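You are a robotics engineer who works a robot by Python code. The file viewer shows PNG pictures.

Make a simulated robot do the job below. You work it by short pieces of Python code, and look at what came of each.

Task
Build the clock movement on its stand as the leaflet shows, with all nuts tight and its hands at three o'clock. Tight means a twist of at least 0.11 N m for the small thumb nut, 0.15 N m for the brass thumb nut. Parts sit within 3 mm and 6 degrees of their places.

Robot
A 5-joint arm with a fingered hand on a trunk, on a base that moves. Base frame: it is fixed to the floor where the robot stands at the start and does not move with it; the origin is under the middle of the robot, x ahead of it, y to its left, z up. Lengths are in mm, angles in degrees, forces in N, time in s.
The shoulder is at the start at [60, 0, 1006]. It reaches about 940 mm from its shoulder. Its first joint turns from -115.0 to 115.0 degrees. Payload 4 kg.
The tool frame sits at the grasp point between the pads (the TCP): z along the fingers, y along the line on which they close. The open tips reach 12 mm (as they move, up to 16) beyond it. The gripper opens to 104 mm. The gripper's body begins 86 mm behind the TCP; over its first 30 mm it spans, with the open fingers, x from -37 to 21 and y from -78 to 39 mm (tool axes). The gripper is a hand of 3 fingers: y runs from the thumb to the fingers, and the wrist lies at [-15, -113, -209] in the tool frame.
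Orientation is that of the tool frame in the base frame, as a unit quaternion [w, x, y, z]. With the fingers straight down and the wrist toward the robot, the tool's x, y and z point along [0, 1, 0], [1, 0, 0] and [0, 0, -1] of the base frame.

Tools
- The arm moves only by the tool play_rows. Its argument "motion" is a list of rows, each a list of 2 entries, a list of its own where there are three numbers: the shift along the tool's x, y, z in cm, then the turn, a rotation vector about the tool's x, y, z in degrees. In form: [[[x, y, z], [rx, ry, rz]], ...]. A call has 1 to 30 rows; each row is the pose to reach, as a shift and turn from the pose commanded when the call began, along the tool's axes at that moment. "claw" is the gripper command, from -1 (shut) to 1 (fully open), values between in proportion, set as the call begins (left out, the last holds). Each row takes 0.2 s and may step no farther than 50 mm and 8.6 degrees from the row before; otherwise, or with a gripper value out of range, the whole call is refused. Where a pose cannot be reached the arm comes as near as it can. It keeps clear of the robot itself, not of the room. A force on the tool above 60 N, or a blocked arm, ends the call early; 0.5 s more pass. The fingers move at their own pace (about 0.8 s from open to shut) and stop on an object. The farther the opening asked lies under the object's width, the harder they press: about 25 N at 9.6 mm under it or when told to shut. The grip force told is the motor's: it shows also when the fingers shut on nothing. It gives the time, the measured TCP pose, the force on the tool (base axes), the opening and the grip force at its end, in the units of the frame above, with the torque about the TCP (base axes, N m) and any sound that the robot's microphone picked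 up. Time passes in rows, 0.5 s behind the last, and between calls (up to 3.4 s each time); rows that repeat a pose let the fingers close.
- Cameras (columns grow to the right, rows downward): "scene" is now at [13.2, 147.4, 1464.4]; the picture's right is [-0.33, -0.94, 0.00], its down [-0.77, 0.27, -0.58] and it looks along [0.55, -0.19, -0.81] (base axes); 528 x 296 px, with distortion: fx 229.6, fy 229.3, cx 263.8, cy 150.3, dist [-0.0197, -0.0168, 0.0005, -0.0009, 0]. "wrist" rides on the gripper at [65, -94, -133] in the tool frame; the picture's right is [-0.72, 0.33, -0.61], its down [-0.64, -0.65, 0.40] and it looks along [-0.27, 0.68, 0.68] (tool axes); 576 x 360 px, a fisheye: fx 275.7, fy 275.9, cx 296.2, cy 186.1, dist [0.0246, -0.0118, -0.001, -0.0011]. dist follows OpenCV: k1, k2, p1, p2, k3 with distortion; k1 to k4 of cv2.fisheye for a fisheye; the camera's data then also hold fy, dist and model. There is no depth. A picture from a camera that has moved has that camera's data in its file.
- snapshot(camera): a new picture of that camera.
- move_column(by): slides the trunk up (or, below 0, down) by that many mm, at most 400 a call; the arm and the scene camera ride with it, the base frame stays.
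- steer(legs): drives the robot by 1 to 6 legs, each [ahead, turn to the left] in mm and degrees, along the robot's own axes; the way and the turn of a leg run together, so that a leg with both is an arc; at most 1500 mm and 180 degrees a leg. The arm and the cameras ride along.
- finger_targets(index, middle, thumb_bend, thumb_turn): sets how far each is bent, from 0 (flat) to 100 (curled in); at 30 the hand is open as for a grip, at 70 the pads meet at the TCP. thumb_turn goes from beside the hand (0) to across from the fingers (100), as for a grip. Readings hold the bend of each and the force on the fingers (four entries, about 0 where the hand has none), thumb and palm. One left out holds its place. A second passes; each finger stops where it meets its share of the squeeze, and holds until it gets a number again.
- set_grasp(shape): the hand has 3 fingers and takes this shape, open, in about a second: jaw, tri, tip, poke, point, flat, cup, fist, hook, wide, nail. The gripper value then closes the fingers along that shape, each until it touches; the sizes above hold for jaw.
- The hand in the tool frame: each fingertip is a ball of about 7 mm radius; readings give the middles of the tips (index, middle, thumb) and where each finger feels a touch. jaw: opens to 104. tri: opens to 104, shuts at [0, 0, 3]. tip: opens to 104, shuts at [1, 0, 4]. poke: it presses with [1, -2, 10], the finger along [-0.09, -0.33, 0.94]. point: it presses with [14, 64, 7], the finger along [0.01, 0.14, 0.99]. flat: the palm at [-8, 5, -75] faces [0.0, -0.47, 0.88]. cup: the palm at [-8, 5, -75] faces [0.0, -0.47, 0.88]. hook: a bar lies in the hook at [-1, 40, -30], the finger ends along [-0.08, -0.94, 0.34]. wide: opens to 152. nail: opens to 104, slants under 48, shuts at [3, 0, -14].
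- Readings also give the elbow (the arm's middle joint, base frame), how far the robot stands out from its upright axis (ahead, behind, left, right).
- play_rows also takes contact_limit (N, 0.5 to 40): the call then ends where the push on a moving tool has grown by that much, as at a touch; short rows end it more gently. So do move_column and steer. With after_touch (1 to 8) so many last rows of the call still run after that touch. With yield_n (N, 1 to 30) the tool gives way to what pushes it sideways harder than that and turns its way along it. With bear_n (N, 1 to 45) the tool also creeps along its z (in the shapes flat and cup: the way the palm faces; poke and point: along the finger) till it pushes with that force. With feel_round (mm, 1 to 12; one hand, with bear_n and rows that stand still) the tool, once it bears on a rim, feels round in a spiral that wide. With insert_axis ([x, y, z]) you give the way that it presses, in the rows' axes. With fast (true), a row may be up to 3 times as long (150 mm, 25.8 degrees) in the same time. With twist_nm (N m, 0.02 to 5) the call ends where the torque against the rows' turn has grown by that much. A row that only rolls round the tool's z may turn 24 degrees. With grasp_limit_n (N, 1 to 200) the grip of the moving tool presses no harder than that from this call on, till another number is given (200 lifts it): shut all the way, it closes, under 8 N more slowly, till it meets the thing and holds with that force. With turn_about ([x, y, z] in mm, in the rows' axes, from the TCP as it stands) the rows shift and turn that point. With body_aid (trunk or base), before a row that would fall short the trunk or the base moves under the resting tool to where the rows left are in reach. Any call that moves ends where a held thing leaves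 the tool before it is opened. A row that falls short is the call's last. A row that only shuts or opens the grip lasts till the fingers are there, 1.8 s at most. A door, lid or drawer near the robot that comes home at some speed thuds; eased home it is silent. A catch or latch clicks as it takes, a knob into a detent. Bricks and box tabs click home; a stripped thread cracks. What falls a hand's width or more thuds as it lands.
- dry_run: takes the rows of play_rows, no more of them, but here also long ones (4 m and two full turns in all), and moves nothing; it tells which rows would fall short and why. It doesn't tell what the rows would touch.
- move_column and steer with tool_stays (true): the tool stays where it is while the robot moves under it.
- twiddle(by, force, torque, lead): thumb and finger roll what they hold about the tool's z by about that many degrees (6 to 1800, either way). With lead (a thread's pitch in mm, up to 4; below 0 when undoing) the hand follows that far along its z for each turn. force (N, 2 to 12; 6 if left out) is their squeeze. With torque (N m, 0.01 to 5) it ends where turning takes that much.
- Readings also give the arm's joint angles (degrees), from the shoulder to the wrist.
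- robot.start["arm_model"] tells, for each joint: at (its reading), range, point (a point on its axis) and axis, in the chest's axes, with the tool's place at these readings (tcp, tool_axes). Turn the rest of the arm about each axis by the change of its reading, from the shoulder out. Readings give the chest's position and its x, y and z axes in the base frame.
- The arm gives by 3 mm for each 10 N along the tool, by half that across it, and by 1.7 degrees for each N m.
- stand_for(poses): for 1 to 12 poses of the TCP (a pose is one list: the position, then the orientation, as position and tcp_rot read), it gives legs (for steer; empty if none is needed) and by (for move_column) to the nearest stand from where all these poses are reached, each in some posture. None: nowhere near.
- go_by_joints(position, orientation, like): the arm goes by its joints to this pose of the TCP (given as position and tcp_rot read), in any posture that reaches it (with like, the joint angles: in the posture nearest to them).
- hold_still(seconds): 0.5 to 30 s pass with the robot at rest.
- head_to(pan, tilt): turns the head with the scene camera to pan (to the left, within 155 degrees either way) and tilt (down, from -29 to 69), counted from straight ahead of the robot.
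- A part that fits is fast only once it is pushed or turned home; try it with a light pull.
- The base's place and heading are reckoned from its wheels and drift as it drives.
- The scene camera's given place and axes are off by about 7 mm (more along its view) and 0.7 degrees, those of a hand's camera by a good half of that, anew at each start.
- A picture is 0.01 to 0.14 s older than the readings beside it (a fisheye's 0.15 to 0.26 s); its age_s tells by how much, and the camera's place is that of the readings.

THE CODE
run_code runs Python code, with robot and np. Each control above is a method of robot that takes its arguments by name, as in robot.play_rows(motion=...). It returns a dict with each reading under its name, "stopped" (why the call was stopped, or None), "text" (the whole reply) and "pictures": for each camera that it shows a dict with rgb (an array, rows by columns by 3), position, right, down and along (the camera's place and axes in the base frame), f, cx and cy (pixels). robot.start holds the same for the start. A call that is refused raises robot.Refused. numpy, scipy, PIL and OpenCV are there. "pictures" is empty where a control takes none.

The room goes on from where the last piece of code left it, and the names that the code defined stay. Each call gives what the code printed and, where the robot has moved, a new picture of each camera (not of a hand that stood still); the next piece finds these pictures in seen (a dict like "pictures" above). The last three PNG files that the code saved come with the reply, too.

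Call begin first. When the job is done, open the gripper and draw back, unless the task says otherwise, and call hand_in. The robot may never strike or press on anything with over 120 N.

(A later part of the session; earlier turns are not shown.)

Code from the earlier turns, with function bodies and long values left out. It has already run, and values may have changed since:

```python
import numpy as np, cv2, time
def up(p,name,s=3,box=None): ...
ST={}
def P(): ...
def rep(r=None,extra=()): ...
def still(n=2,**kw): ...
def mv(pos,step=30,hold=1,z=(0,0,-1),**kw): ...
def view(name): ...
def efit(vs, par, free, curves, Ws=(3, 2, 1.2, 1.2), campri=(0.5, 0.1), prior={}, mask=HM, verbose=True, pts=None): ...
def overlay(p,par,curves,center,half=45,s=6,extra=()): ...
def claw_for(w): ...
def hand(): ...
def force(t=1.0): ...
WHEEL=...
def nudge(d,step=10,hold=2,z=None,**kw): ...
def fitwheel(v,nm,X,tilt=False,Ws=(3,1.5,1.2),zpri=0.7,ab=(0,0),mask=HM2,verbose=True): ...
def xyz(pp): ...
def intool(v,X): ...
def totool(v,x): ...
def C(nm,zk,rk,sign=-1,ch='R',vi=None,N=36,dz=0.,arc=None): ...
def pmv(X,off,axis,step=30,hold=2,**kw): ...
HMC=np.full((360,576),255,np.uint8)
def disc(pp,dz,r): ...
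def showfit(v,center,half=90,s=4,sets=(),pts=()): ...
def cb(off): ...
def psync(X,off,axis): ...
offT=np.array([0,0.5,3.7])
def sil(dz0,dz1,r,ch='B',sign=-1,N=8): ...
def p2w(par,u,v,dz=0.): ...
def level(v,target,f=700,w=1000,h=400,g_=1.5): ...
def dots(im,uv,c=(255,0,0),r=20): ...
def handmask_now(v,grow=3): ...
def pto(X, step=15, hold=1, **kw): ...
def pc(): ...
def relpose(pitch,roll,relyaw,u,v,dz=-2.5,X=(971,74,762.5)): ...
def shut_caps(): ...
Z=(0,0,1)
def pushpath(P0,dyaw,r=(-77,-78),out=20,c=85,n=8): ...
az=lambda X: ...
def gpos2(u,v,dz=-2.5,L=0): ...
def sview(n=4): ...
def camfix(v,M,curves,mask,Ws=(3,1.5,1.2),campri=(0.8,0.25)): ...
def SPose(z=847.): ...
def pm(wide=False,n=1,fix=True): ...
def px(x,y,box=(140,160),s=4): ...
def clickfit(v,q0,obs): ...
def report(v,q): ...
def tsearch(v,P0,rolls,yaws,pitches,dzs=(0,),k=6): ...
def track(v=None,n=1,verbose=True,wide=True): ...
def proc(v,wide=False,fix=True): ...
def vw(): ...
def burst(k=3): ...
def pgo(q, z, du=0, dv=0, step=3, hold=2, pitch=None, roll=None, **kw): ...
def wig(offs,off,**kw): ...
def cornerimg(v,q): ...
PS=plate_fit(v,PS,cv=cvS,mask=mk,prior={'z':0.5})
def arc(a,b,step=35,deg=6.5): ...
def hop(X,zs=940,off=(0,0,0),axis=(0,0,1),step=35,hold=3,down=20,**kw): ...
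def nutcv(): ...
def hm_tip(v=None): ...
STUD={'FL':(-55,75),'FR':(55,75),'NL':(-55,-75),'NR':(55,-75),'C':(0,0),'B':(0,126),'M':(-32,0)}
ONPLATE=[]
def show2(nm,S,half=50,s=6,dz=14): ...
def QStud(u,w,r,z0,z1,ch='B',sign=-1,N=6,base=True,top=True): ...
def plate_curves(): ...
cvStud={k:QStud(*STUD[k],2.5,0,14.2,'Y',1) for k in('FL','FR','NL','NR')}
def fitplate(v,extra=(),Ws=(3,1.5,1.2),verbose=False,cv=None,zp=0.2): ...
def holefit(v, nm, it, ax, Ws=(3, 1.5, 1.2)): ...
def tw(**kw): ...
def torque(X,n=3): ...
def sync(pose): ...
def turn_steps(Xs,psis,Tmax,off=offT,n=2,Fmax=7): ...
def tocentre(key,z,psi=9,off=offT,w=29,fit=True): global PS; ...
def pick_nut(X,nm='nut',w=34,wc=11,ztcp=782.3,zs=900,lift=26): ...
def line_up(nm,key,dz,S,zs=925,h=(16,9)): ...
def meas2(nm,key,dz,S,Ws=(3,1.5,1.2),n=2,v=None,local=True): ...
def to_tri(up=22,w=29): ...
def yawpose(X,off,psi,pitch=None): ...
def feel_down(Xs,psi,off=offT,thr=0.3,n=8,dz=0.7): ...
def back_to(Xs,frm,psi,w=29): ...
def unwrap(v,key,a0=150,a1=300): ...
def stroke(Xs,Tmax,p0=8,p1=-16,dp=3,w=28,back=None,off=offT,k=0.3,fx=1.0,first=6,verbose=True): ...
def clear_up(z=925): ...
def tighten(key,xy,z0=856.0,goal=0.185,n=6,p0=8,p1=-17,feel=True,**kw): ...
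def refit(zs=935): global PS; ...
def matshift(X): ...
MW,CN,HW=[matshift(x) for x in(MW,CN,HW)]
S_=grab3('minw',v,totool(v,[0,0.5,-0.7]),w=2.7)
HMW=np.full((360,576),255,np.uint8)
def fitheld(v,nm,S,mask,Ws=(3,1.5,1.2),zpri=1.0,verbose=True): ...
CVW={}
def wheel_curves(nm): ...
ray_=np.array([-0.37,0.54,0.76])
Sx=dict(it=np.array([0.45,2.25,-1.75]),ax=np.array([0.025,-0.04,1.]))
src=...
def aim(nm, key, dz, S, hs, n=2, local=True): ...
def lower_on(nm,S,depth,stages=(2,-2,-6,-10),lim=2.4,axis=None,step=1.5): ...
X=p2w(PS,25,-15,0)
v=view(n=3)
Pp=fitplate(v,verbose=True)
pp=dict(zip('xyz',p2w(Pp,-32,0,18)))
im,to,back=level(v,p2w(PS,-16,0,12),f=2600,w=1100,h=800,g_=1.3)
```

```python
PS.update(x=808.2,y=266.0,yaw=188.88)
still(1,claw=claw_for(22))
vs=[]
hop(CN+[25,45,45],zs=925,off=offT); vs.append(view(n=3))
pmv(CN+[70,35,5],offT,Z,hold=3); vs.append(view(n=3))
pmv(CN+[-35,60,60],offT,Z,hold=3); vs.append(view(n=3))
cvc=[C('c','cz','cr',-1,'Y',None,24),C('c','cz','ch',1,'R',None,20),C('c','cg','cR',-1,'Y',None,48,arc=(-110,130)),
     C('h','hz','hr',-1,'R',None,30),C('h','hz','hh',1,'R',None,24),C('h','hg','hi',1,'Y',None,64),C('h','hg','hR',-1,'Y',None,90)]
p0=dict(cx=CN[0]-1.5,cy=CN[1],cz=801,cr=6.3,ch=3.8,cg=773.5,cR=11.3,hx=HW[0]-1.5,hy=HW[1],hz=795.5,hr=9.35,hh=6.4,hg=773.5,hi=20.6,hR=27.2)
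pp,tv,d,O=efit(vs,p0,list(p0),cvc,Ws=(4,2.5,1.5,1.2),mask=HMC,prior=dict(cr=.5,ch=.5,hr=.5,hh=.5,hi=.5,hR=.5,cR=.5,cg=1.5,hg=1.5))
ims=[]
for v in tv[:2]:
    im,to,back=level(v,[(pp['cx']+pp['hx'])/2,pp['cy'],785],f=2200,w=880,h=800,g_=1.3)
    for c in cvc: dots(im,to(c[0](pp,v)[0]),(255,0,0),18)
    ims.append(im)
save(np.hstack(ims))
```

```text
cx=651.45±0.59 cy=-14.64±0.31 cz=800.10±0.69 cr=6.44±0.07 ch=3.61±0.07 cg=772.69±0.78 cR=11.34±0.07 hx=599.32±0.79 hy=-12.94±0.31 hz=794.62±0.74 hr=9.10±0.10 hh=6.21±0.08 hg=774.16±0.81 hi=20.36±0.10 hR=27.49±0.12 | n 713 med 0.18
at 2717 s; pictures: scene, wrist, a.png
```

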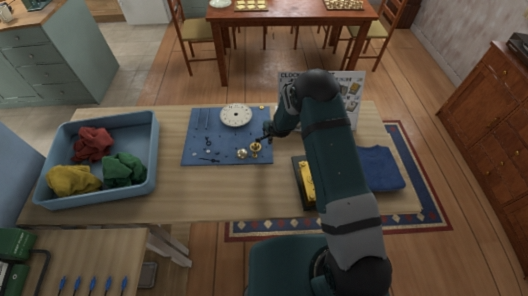

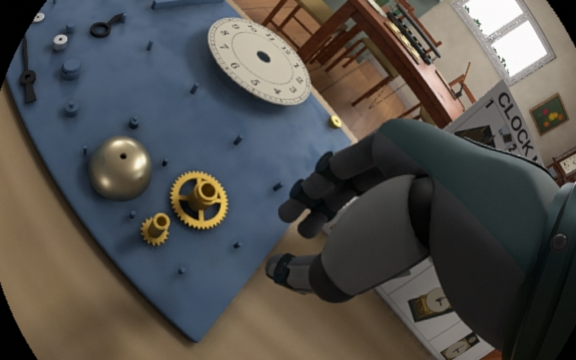

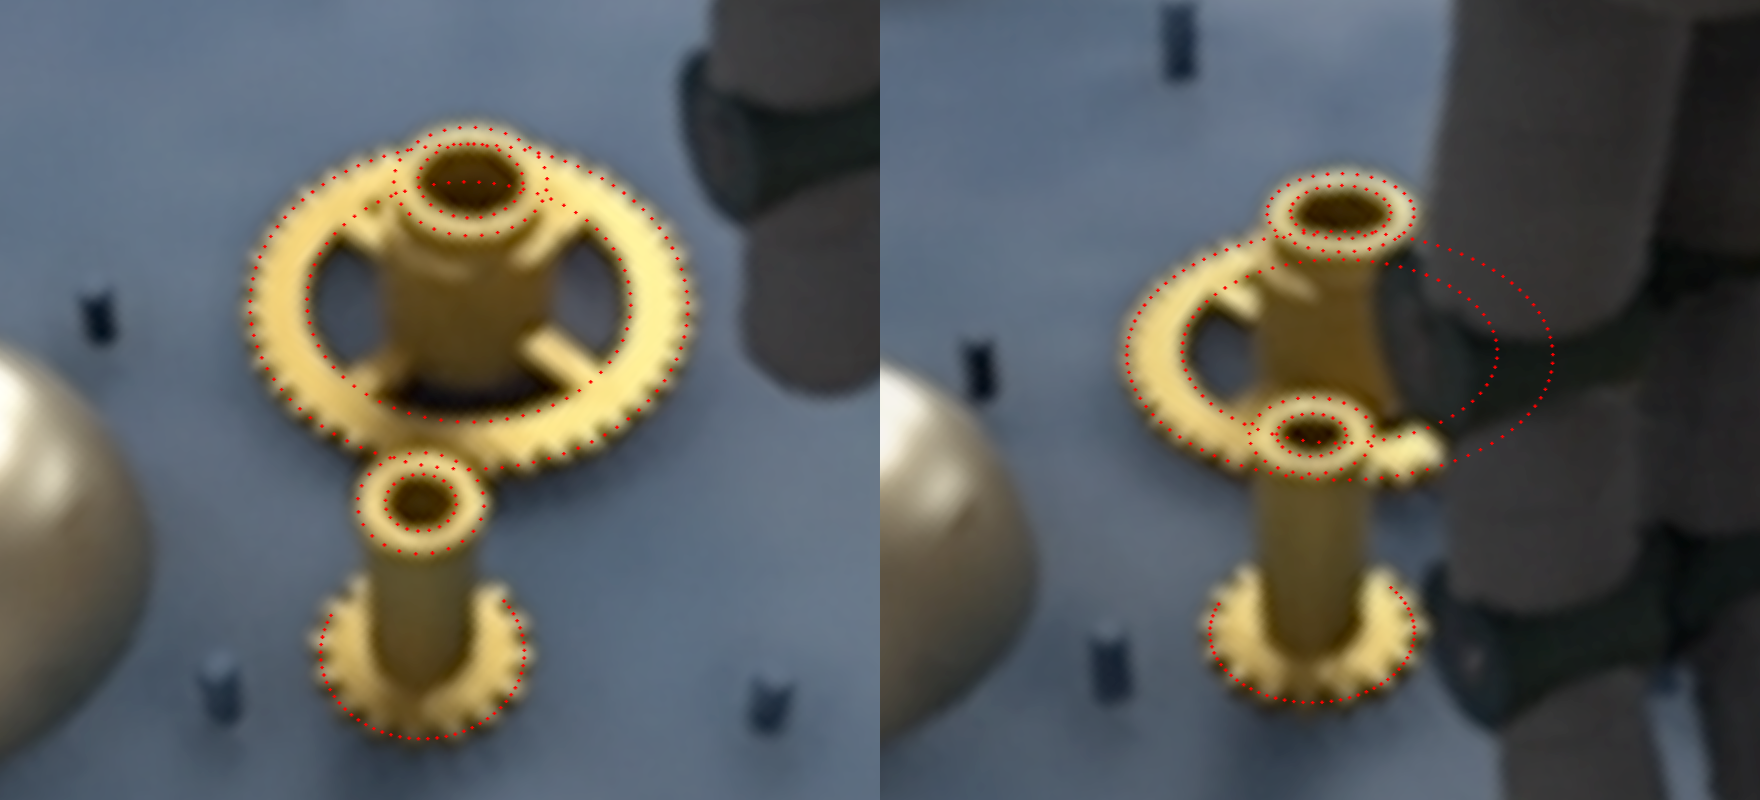

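```python
CN=np.array([651.8,-14.5,800.4]); HW=np.array([599.8,-12.9,795.0])
WHEEL['can']=dict(top=6.3,hole=3.65,rings=[],L=31,R=[(-27.4,13),(0,7)])
CVW['can']=[C('','z',6.3,-1,'Y',None,28),C('','z',3.65,1,'R',None,20),C('','z',11.35,-1,'Y',None,60,dz=-27.4)]+sil(-25,-9,5.9,'Y',-1,10)
pmv(CN+[0,0,45],offT,Z,hold=0); psync(CN+[0,0,20],offT,Z); still(3)
v=view(n=2); pq=fitwheel(v,'can',CN,Ws=(4,2,1.2),mask=handmask_now(v),zpri=0.5); im1=overlay(v,pq,wheel_curves('can'),xyz(pq)-[0,0,10],45,6); CN=xyz(pq)
d=CN-totool(v,offT); pmv(cb(offT)+[d[0],d[1],0],offT,Z,hold=0); r=pmv(cb(offT)+[0,0,d[2]-8],offT,Z,step=4,contact_limit=2.5,hold=3); rep(); hand()
v=view(n=2); pq=fitwheel(v,'can',CN,mask=handmask_now(v),zpri=0.5); print(intool(v,xyz(pq)))
save(np.hstack([im1,overlay(v,pq,wheel_curves('can'),xyz(pq)-[0,0,10],45,6)]))
```

```text
x=651.34±0.29 y=-15.22±0.10 z=800.48±0.44 | n 73 med 0.20
pos [652.  -15.2 797.3] z [-0. -0. -1.] yawY -159.6 F [0.0, -0.5, -0.5] M [-0.01, 0.01, 0.0] w 21.5 gf 0.0 stop: None
  w 21.5 gf 0.0 ff [0.0, 0.0, 0.1, 0.1, 0.0, 0.1] tips [[8.3, 17.4, 4.6], [-7.9, 18.3, 3.2], [0.3, -19.2, 2.8]] touch None
x=652.00±0.34 y=-15.22±0.10 z=800.70±0.44 | n 55 med 0.22
[ 0.02  0.2  -3.72]
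at 2722 s; pictures: scene, wrist, a.png
```

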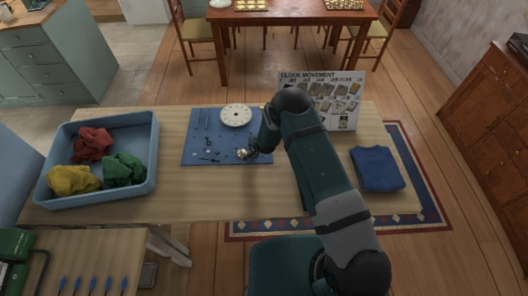

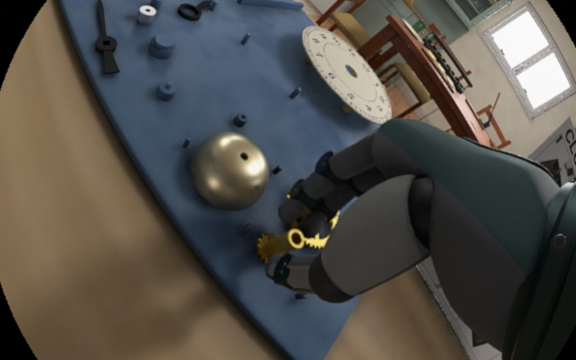

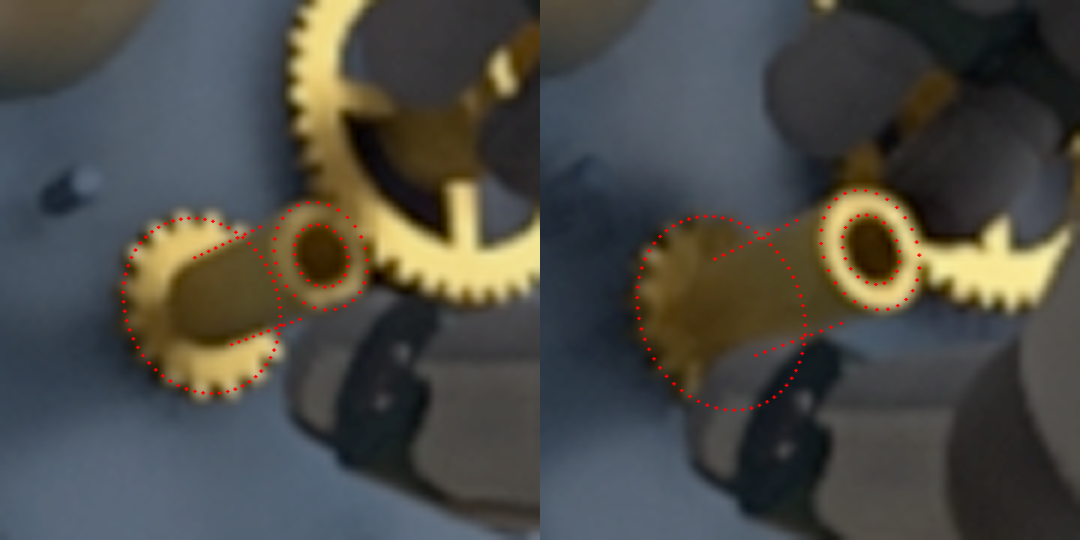

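```python
d=xyz(pq)-totool(v,[0.2,2.2,-3.7]); nudge([d[0],d[1],0],hold=2)
still(8,claw=claw_for(1.3),grasp_limit_n=8); hand()
r=nudge([0,0,26],step=3,hold=2,contact_limit=4); hand()
v=view(n=3); S_=dict(it=np.array([0.2,2.2,-3.7]),ax=np.array([0,0,1.])); pq=fitheld(v,'can',S_,HMW,zpri=0.5,Ws=(4,2.5,1.5,1.2))
save(overlay(v,pq,wheel_curves('can'),xyz(pq)-[0,0,12],45,9))
```

```text
w 2.5 gf 8.4 ff [4.2, 6.1, 0.0, 0.0, 6.3, 0.0] tips [[9.5, 3.7, 3.7], [-8.6, 8.9, 4.7], [-0.4, -8.9, 1.9]] touch [[4.7, 3.5, 4.1], [-5.1, 5.4, 4.3], [0.4, -4.0, 3.0]]
  w 2.5 gf 8.0 ff [4.2, 7.0, 0.0, 0.0, 6.5, 0.0] tips [[9.5, 3.7, 3.7], [-10.5, 7.5, 4.0], [0.4, -8.5, 2.3]] touch [[3.5, 3.9, 4.3], [-5.8, 4.7, 3.8], [-1.1, -3.4, 2.8]]
x=651.58±0.42 y=-14.48±0.28 z=826.95±0.45 a=-6.47±0.62 b=-0.18±0.62 | n 48 med 0.23
  top [-1.37  2.49 -4.06] bottom [-0.24 -0.88 26.74] axis [ 2.09 -6.22]
at 2728 s; pictures: scene, wrist, a.png
```

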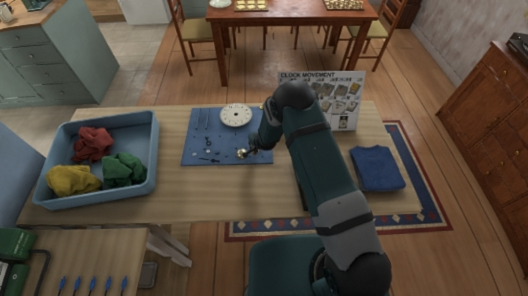

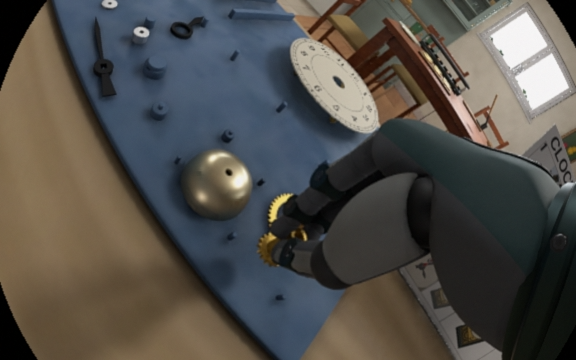

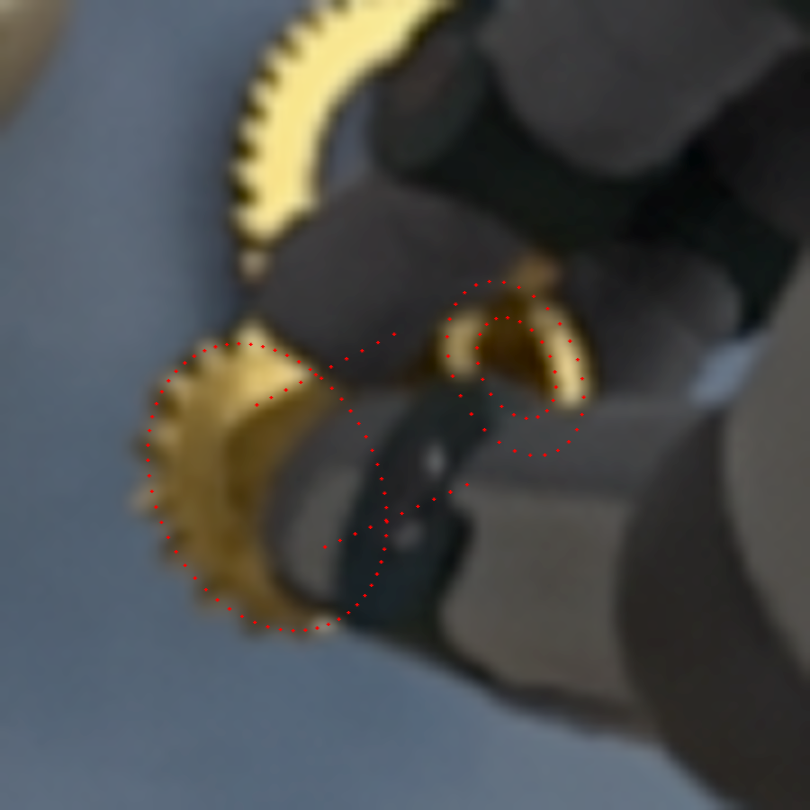

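```python
still(5,grasp_limit_n=5.5); hand(); force(1.5); hand()
hop([690,40,850],zs=840,off=S_['bot'],axis=S_['ax'],step=15,hold=3); hand()
v=view(n=3); pq=fitheld(v,'can',S_,HMW,zpri=0.3); im1=overlay(v,pq,wheel_curves('can'),xyz(pq)-[0,0,12],45,7); save(im1)
```

```text
w 2.4 gf 4.1 ff [4.7, 7.0, 0.0, 0.0, 3.4, 0.1] tips [[8.8, 5.8, 3.4], [-8.8, 7.9, 4.0], [-0.3, -11.0, 2.8]] touch [[4.3, 4.5, 3.7], [-4.7, 6.4, 4.0], [-0.9, -4.0, 2.9]]
  w 3.0 gf 4.4 ff [3.8, 6.3, 0.1, 0.0, 3.3, 0.1] tips [[8.8, 5.8, 3.4], [-8.8, 7.9, 4.0], [-0.8, -11.3, 2.9]] touch [[5.6, 4.4, 4.2], [-5.2, 5.2, 4.1], [-1.2, -5.5, 3.4]]
  w 3.0 gf 3.9 ff [3.9, 6.1, 0.1, 0.0, 3.2, 0.0] tips [[8.8, 5.8, 3.4], [-8.8, 7.9, 4.0], [-0.2, -10.8, 3.5]] touch [[5.4, 4.4, 4.1], [-4.9, 4.7, 3.7], [-0.9, -5.4, 3.1]]
x=690.97±0.37 y=39.72±0.17 z=881.26±0.29 a=2.33±0.59 b=1.55±0.45 | n 54 med 0.31
  top [-0.89  1.12 -4.31] bottom [ 0.73 -0.82 26.59] axis [ 2.99 -3.58]
at 2733 s; pictures: scene, wrist, a.png
```

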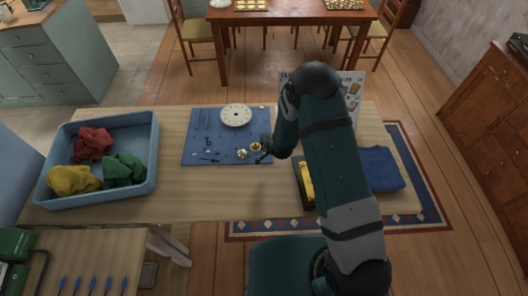

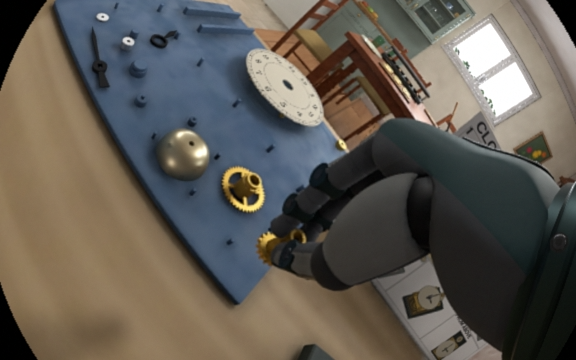

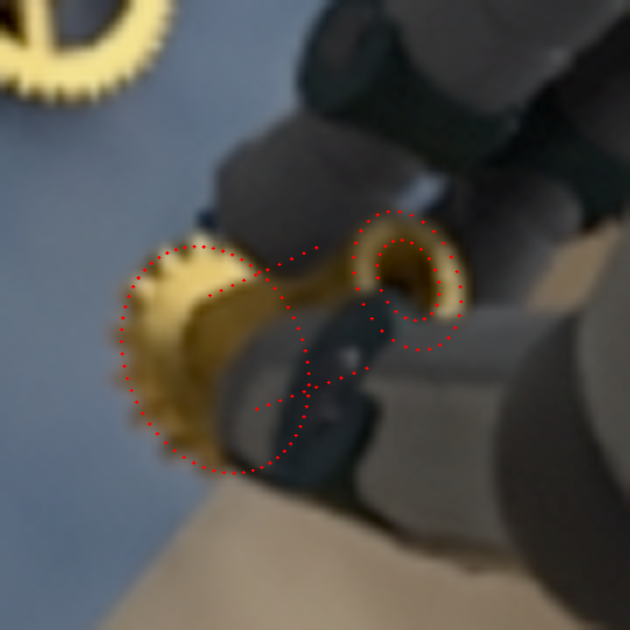

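```python
X=p2w(PS,0,0,49.3+22); hop(X,zs=915,off=S_['bot'],axis=S_['ax'],step=20,hold=0); psync(X,S_['bot'],S_['ax']); hand()
cvStud['C']=QStud(0,0,3.5,0,29,'Y',1,N=10,top=False); cvS=plate_curves()
aim('can','C',49.3,S_,(20,12,4))
v=S_['v']; save(np.hstack([showfit(v,totool(v,S_['bot']),45,8,[(S_['P'],cvS,(0,255,0)),(S_['pq'],wheel_curves('can'),(255,0,0))],[(totool(v,S_['bot']),(255,255,0)),(p2w(S_['P'],0,0,[30,35,40,45,49.3]),(0,255,255))])]))
```

```text
w 4.3 gf 3.5 ff [3.9, 5.6, 0.0, 0.0, 3.2, 0.0] tips [[8.8, 5.8, 3.4], [-7.6, 9.4, 2.3], [0.1, -10.8, 2.2]] touch [[5.0, 5.0, 4.2], [-4.6, 5.9, 4.9], [-1.3, -2.9, 3.4]]
  d [ -0.17  -1.2  -20.08] plate [807.8, 264.6, 847.2, 188.8] 133 local [ 0.03 -0.11] 24
  d [  0.95   0.32 -11.76] plate [808.5, 265.6, 846.8, 188.8] 126 local [-0.01 -0.19] 24
  d [-1.64  0.4  -4.79] plate [807.6, 265.3, 847.1, 188.8] 127 local [ 0.02 -0.08] 24
  targets [[808.03 264.8  896.22]
 [808.98 265.13 896.46]
 [807.34 265.52 895.67]]
at 2741 s; pictures: scene, wrist, a.png
```

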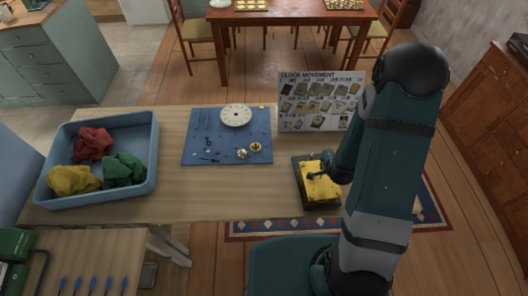

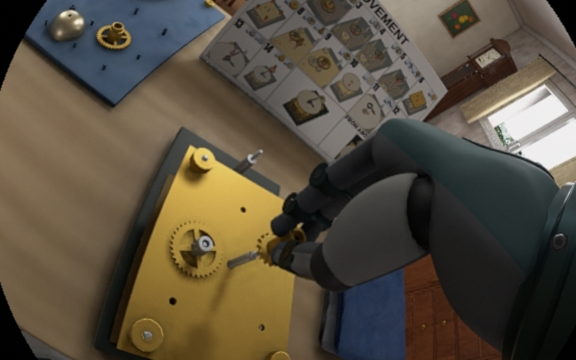

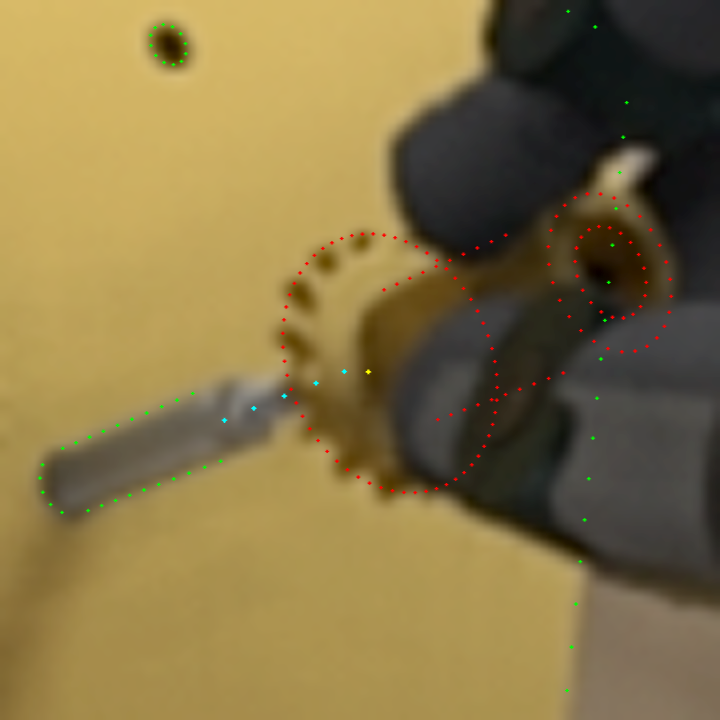

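```python
S_['bot']=S_['bot']+[0.4,0.5,0]; S_['it']=S_['it']+[0.2,0.3,0]
dep=lower_on('can',S_,30,stages=(2,-4,-12,-17,-22),axis=S_['ax'],step=2); hand()
v=view(n=2); save(gain(up(v,None,7,(225,195,325,295)),1.3))
```

```text
z 2.0 [810.5 264.9 924.9] [ 0.27 -0.34 -0.55] [4.0, 5.5, 3.1] 
  z -4.0 [809.1 265.3 918.5] [-0.16  0.14 -0.33] [3.8, 5.7, 3.2] 
  z -12.0 [808.2 264.  911.2] [-0.04  0.1  -0.1 ] [3.9, 5.6, 3.2] 
  z -17.0 [809.5 265.1 906.4] [ 0.17  0.02 -0.65] [3.9, 5.6, 3.2] 
  z -22.0 [809.2 265.4 900.9] [-0.04 -0.3  -0.1 ] [3.9, 5.7, 3.2] 
  z -30.0 [809.  264.5 892.7] [0.1  0.46 0.15] [4.0, 5.7, 3.2] 
  w 4.3 gf 3.8 ff [4.0, 5.7, 0.0, 0.0, 3.2, 0.0] tips [[8.8, 5.8, 3.4], [-7.5, 8.2, 3.9], [0.1, -10.8, 2.2]] touch [[4.6, 5.4, 3.9], [-5.8, 5.4, 4.3], [-0.2, -4.0, 3.0]]
at 2750 s; pictures: scene, wrist, a.png
```

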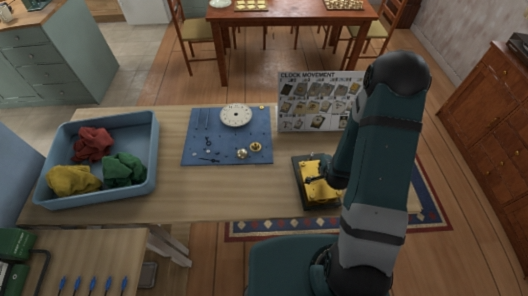

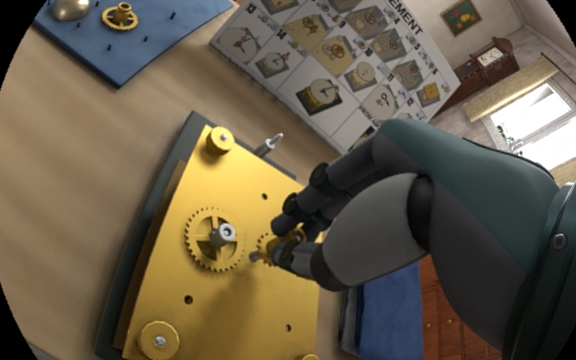

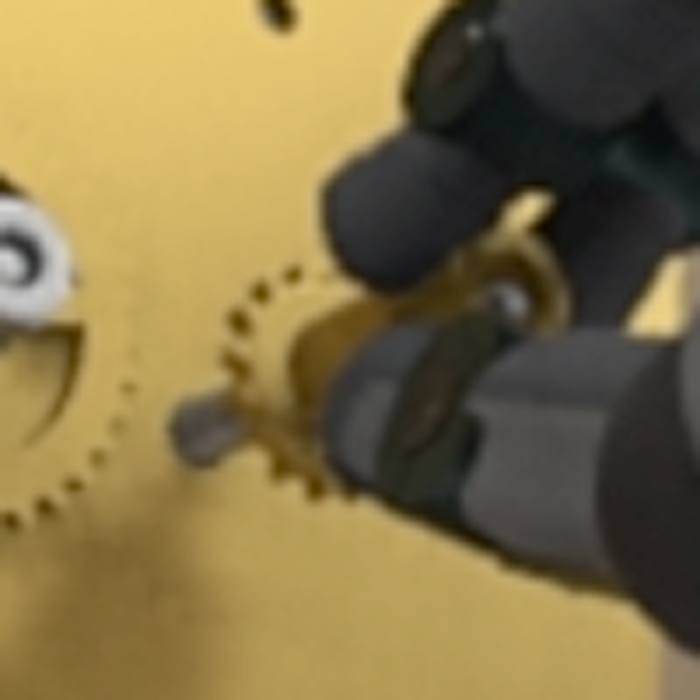

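```python
dep=lower_on('can',S_,51,stages=(-37,-43,-46,-48,-49.5),axis=S_['ax'],step=2); hand()
v=view(n=2); save(gain(up(v,None,7,(215,195,315,295)),1.3))
```

```text
z -37.0 [809.4 263.7 885.8] [ 0.59 -0.24 -0.06] [3.9, 5.6, 3.1] 
  z -43.0 [808.8 264.3 881.5] [0.24 0.16 0.02] [3.8, 5.7, 3.3] 
  z -46.0 [809.8 264.5 876.6] [-0.09 -0.22 -0.59] [3.8, 5.7, 3.1] 
  z -48.0 [808.4 265.6 874. ] [0.15 0.28 0.03] [3.7, 5.6, 3.3] 
  z -49.5 [807.8 264.4 872. ] [-0.2   0.54  0.35] [3.7, 5.7, 3.2] 
  extra: {'stopped in row 4': "the force on the tool changed by as much as was asked; the commanded pose now lies on the row's line, as far a"}
  z -50.8 [808.1 264.3 871.9] [0.41 0.55 2.32] [4.1, 6.0, 4.7] STOP
  w 2.1 gf 5.1 ff [4.1, 6.0, 0.0, 0.0, 4.7, 0.0] tips [[9.1, 5.3, 5.0], [-9.6, 9.6, 3.2], [0.0, -8.8, 2.5]] touch [[4.7, 4.4, 5.2], [-5.1, 6.2, 3.7], [-0.2, -3.1, 2.1]]
at 2758 s; pictures: scene, wrist, a.png
```

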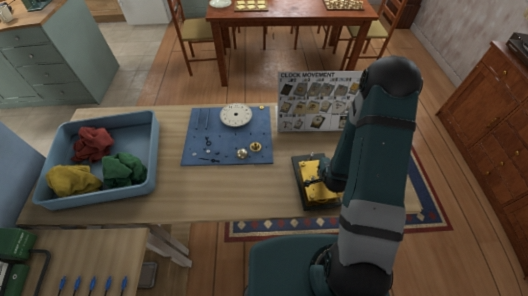

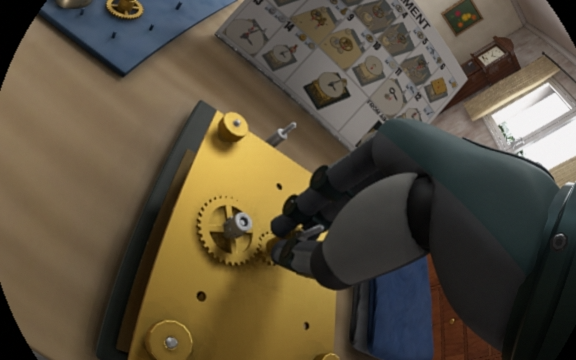

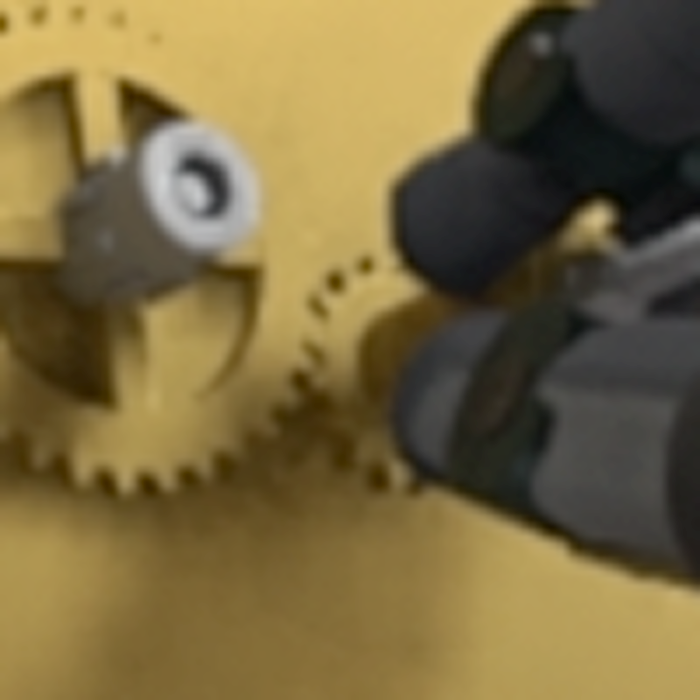

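```python
nudge([0,0,0.7],hold=1); still(4,claw=claw_for(18)); hand()
nudge([0,0,20],step=5,hold=0,contact_limit=3); nudge([0,0,30],step=10,hold=0)
X=p2w(PS,35,-5,0); X[2]=925; mv(X,hold=3); v=view(n=3)
ONPLATE.append((0,0,847,878,7)); ONPLATE.append((0,0,847,851,13)); cvStud.pop('C',None); cvS=plate_curves()
Pp=fitplate(v,verbose=True)
im,to,back=level(v,p2w(PS,-12,0,18),f=2400,w=1100,h=800,g_=1.3)
for c in wheel_curves('can'): dots(im,to(c[0](dict(zip('xyz',p2w(Pp,0,0,31))),v)[0]),(255,0,0),20)
save(im)
```

```text
w 17.5 gf 0.0 ff [0.1, 0.0, 0.0, 0.0, 0.1, 0.0] tips [[9.1, 16.2, 3.4], [-8.7, 16.7, 3.5], [0.2, -16.3, 2.2]] touch None
x=808.91±0.11 y=266.87±0.06 z=847.28±0.14 yaw=188.67±0.06 | n 108 med 0.15
at 2763 s; pictures: scene, wrist, a.png
```

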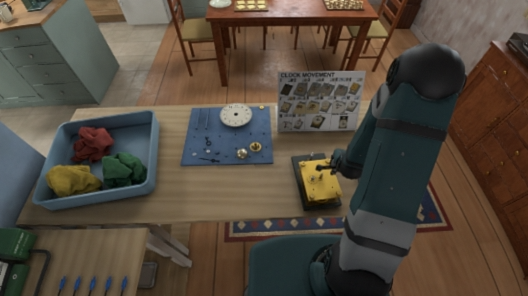

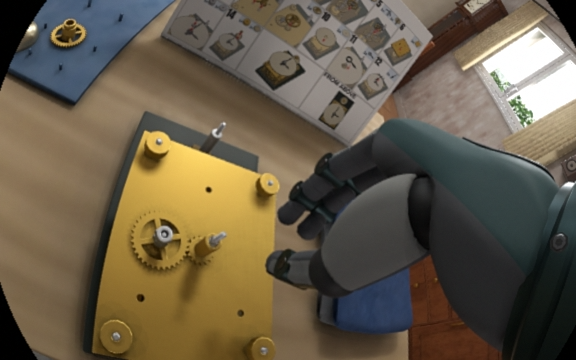

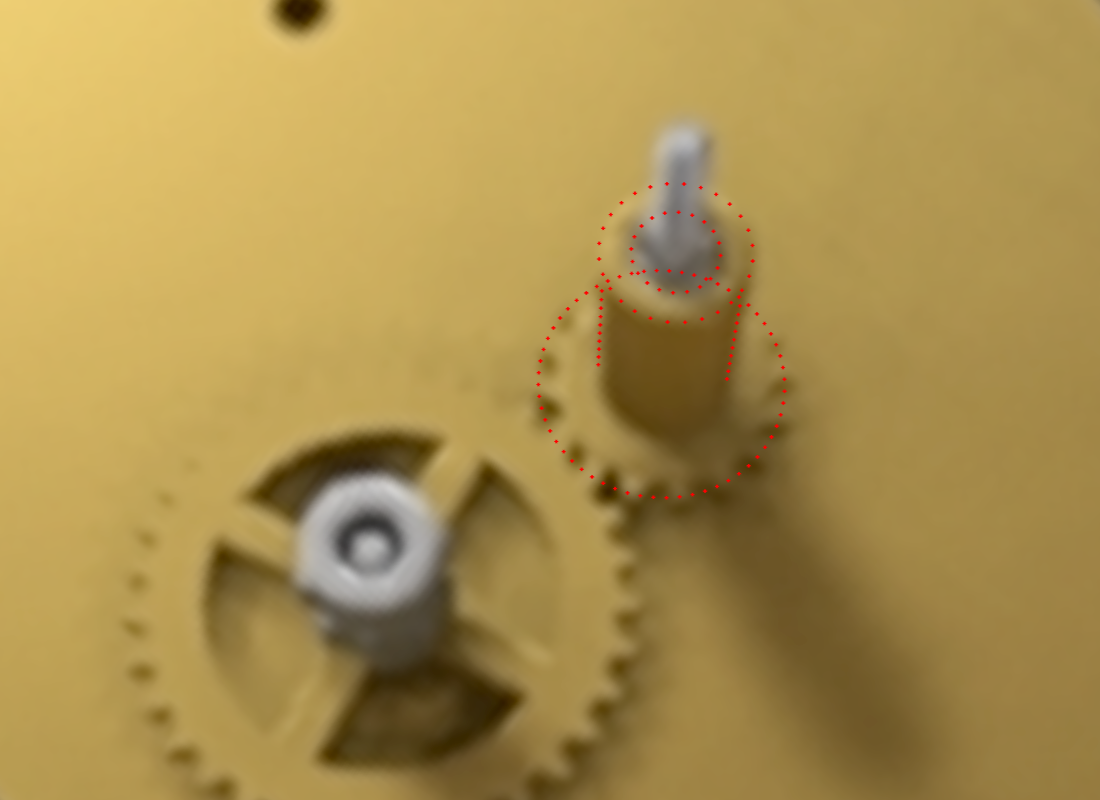

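```python
WHEEL['hour']=dict(top=9.1,hole=6.25,rings=[],L=25,R=[(-20.5,28.5),(0,11)])
CVW['hour']=[C('','z',9.1,-1,'R',None,30),C('','z',6.25,1,'R',None,28),C('','z',20.4,1,'Y',None,72,dz=-20.5),C('','z',27.5,-1,'Y',None,90,dz=-20.5)]
still(1,claw=claw_for(30))
hop(HW+[0,0,40],zs=925,off=offT,hold=0); psync(HW+[0,0,18],offT,Z); still(3)
v=view(n=2); pq=fitwheel(v,'hour',HW,Ws=(4,2,1.2),mask=handmask_now(v),zpri=0.5); im1=overlay(v,pq,wheel_curves('hour'),xyz(pq)-[0,0,10],55,5); HW=xyz(pq)
og=np.array([0.1,0.9,3.7]); d=HW-totool(v,og); pmv(cb(offT)+[d[0],d[1],0],offT,Z,hold=0); r=pmv(cb(offT)+[0,0,d[2]-10],offT,Z,step=4,contact_limit=2.5,hold=3); rep(); hand()
v=view(n=2); pq=fitwheel(v,'hour',HW,mask=handmask_now(v),zpri=0.5); print(intool(v,xyz(pq)))
save(np.hstack([im1,overlay(v,pq,wheel_curves('hour'),xyz(pq)-[0,0,10],55,5)]))
```

```text
x=598.81±0.19 y=-13.08±0.07 z=795.36±0.30 | n 136 med 0.30
pos [599.8 -12.9 789. ] z [ 0. -0. -1.] yawY -161.6 F [0.4, 0.5, 0.4] M [0.01, 0.06, -0.01] w 27.1 gf 0.2 stop: None
  w 27.1 gf 0.2 ff [0.1, 0.0, 0.0, 0.0, 0.1, 0.0] tips [[8.5, 22.3, 3.3], [-9.2, 22.6, 4.1], [0.5, -22.7, 2.8]] touch None
x=599.84±0.27 y=-13.51±0.08 z=795.35±0.38 | n 84 med 0.33
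[ 0.69  0.3  -6.24]
at 2772 s; pictures: scene, wrist, a.png
```

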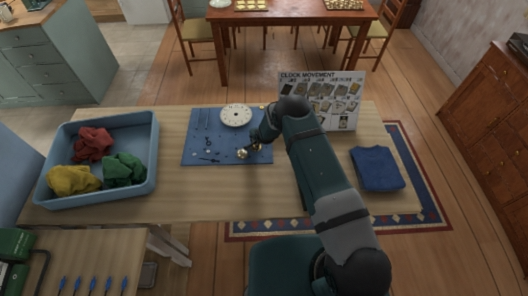

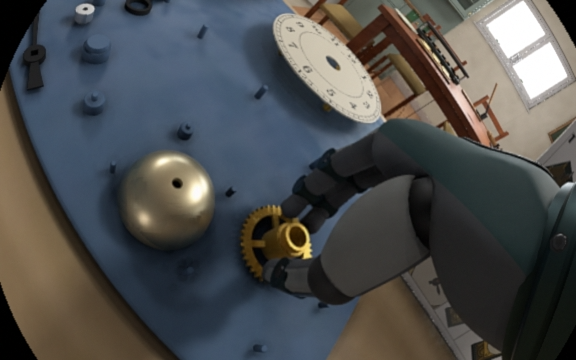

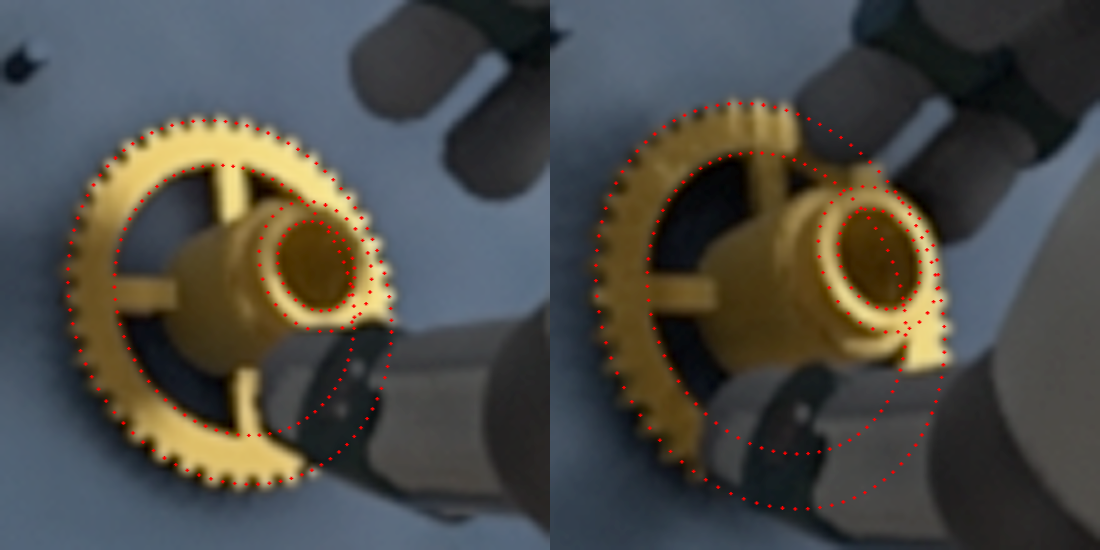

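```python
d=xyz(pq)-totool(v,[0.1,0.9,-6.2]); nudge([d[0],d[1],0],hold=2)
still(8,claw=claw_for(10),grasp_limit_n=7); hand()
r=nudge([0,0,28],step=3,hold=2,contact_limit=4); hand()
HMH=np.full((360,576),255,np.uint8)
cv2.fillPoly(HMH,[np.array([(269,252),(276,246),(288,243),(298,244),(330,243),(330,284),(300,280),(285,272),(270,266)])],0)
cv2.fillPoly(HMH,[np.array([(274,216),(280,206),(292,186),(335,186),(335,240),(311,240),(309,226),(298,218),(286,228),(278,226)])],0)
v=view(n=3); S_=dict(it=np.array([0.1,0.9,-6.2]),ax=np.array([0,0,1.])); pq=fitheld(v,'hour',S_,HMH,zpri=0.5,Ws=(4,2.5,1.5,1.2))
save(overlay(v,pq,wheel_curves('hour'),xyz(pq)-[0,0,12],50,9))
```

```text
w 16.5 gf 7.2 ff [2.8, 1.9, 0.0, 0.0, 5.0, 0.0] tips [[9.0, 15.2, 3.9], [-9.4, 15.3, 2.7], [-0.3, -14.6, 3.4]] touch [[5.7, 12.4, 4.6], [-6.3, 10.9, 2.7], [0.7, -8.4, 3.4]]
  w 16.5 gf 7.0 ff [4.0, 2.0, 0.0, 0.1, 5.6, 0.0] tips [[9.5, 15.1, 3.8], [-9.4, 15.3, 2.7], [-0.3, -14.6, 3.4]] touch [[6.1, 11.0, 4.6], [-5.8, 10.3, 2.9], [0.7, -7.7, 3.5]]
x=600.19±0.20 y=-13.68±0.15 z=824.51±0.28 a=-0.26±0.35 b=-1.07±0.42 | n 113 med 0.38
  top [ 0.46  1.41 -7.25] bottom [ 0.03  1.17 17.75] axis [-0.99 -0.55]
at 2778 s; pictures: scene, wrist, a.png
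```

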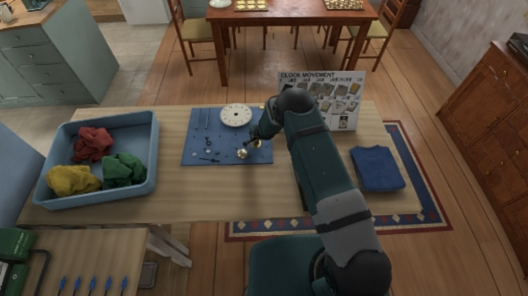

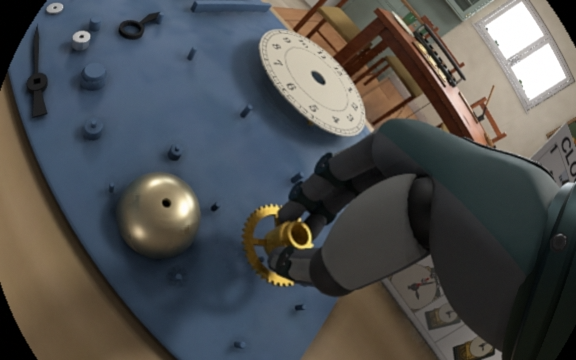

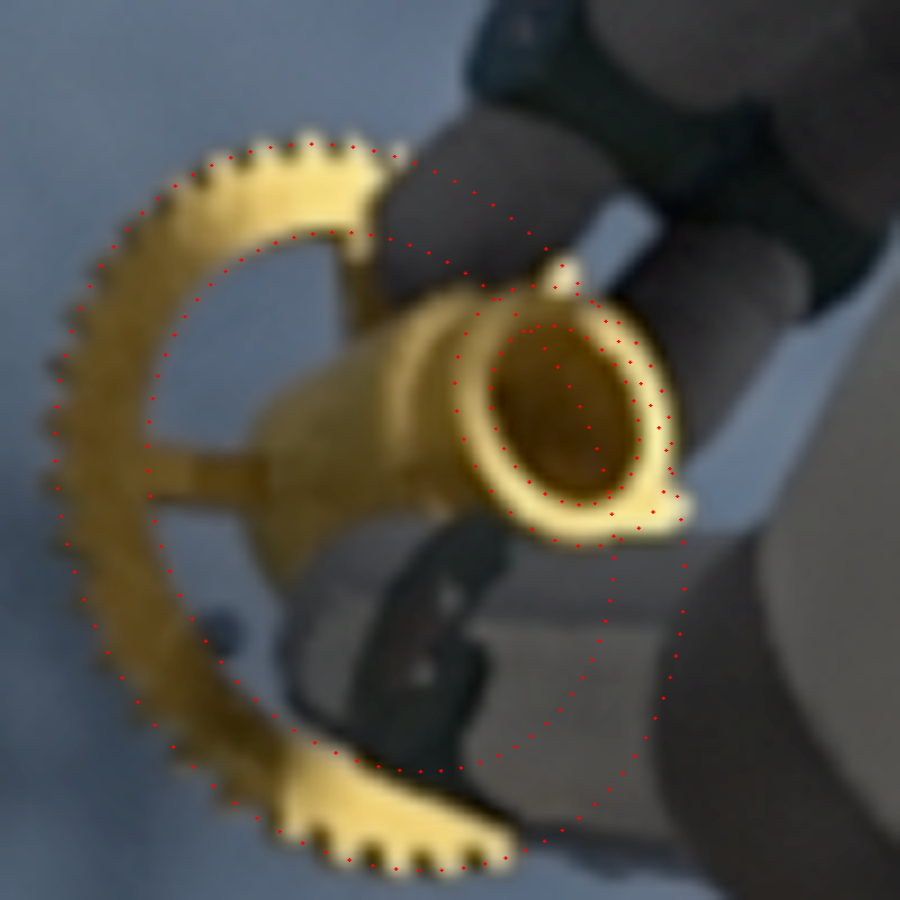

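```python
S_['it']=S_['it']+ray_*0.9; S_['bot']=S_['bot']+ray_*0.9
X=p2w(PS,0,0,49.3+18); hop(X,zs=912,off=S_['bot'],axis=S_['ax'],step=22,hold=0); psync(X,S_['bot'],S_['ax']); hand()
aim('hour','C',31,S_,(34,24),local=False); Ta=S_['T'].copy()
v=S_['v']; im1=showfit(v,totool(v,S_['bot']),60,6,[(S_['P'],cvS,(0,255,0)),(S_['pq'],wheel_curves('hour'),(255,0,0))],[(totool(v,S_['bot']),(255,255,0)),(p2w(S_['P'],0,0,[5,10,20,31,40,45,49.3]),(0,255,255))])
aim('hour','C',31,S_,(10,4),local=False); hand()
v=S_['v']; save(np.hstack([im1,showfit(v,totool(v,S_['bot']),60,6,[(S_['P'],cvS,(0,255,0)),(S_['pq'],wheel_curves('hour'),(255,0,0))],[(totool(v,S_['bot']),(255,255,0)),(p2w(S_['P'],0,0,[5,10,20,31,40,45,49.3]),(0,255,255))])]))
```

```text
w 16.5 gf 7.1 ff [3.9, 2.5, 0.0, 0.0, 5.4, 0.0] tips [[9.5, 15.1, 3.8], [-8.3, 14.4, 2.7], [0.5, -14.3, 2.6]] touch [[5.8, 12.0, 4.0], [-5.4, 9.9, 2.9], [0.6, -8.7, 2.6]]
  d [  0.66  -0.25 -33.64] plate [808.0, 265.4, 847.0, 188.9] 102 local [0. 0.] 0
  d [ -0.68   0.04 -24.13] plate [808.2, 265.8, 847.2, 188.9] 101 local [0. 0.] 0
  targets [[808.86 265.75 878.36]
 [808.18 265.79 878.23]]
  d [ 0.35 -0.87 -9.99] plate [808.5, 265.9, 847.1, 188.7] 98 local [0. 0.] 0
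  d [-0.27 -0.57 -3.35] plate [808.2, 265.2, 847.3, 188.8] 98 local [0. 0.] 0
  targets [[808.55 265.13 878.01]
 [808.29 264.56 878.66]]
  w 15.9 gf 7.0 ff [4.1, 2.2, 0.0, 0.1, 5.3, 0.0] tips [[9.5, 15.1, 3.8], [-9.0, 14.8, 3.3], [-0.2, -14.5, 2.0]] touch [[4.9, 12.2, 3.1], [-5.9, 11.2, 3.2], [1.1, -8.1, 2.9]]
at 2788 s; pictures: scene, wrist, a.png
```

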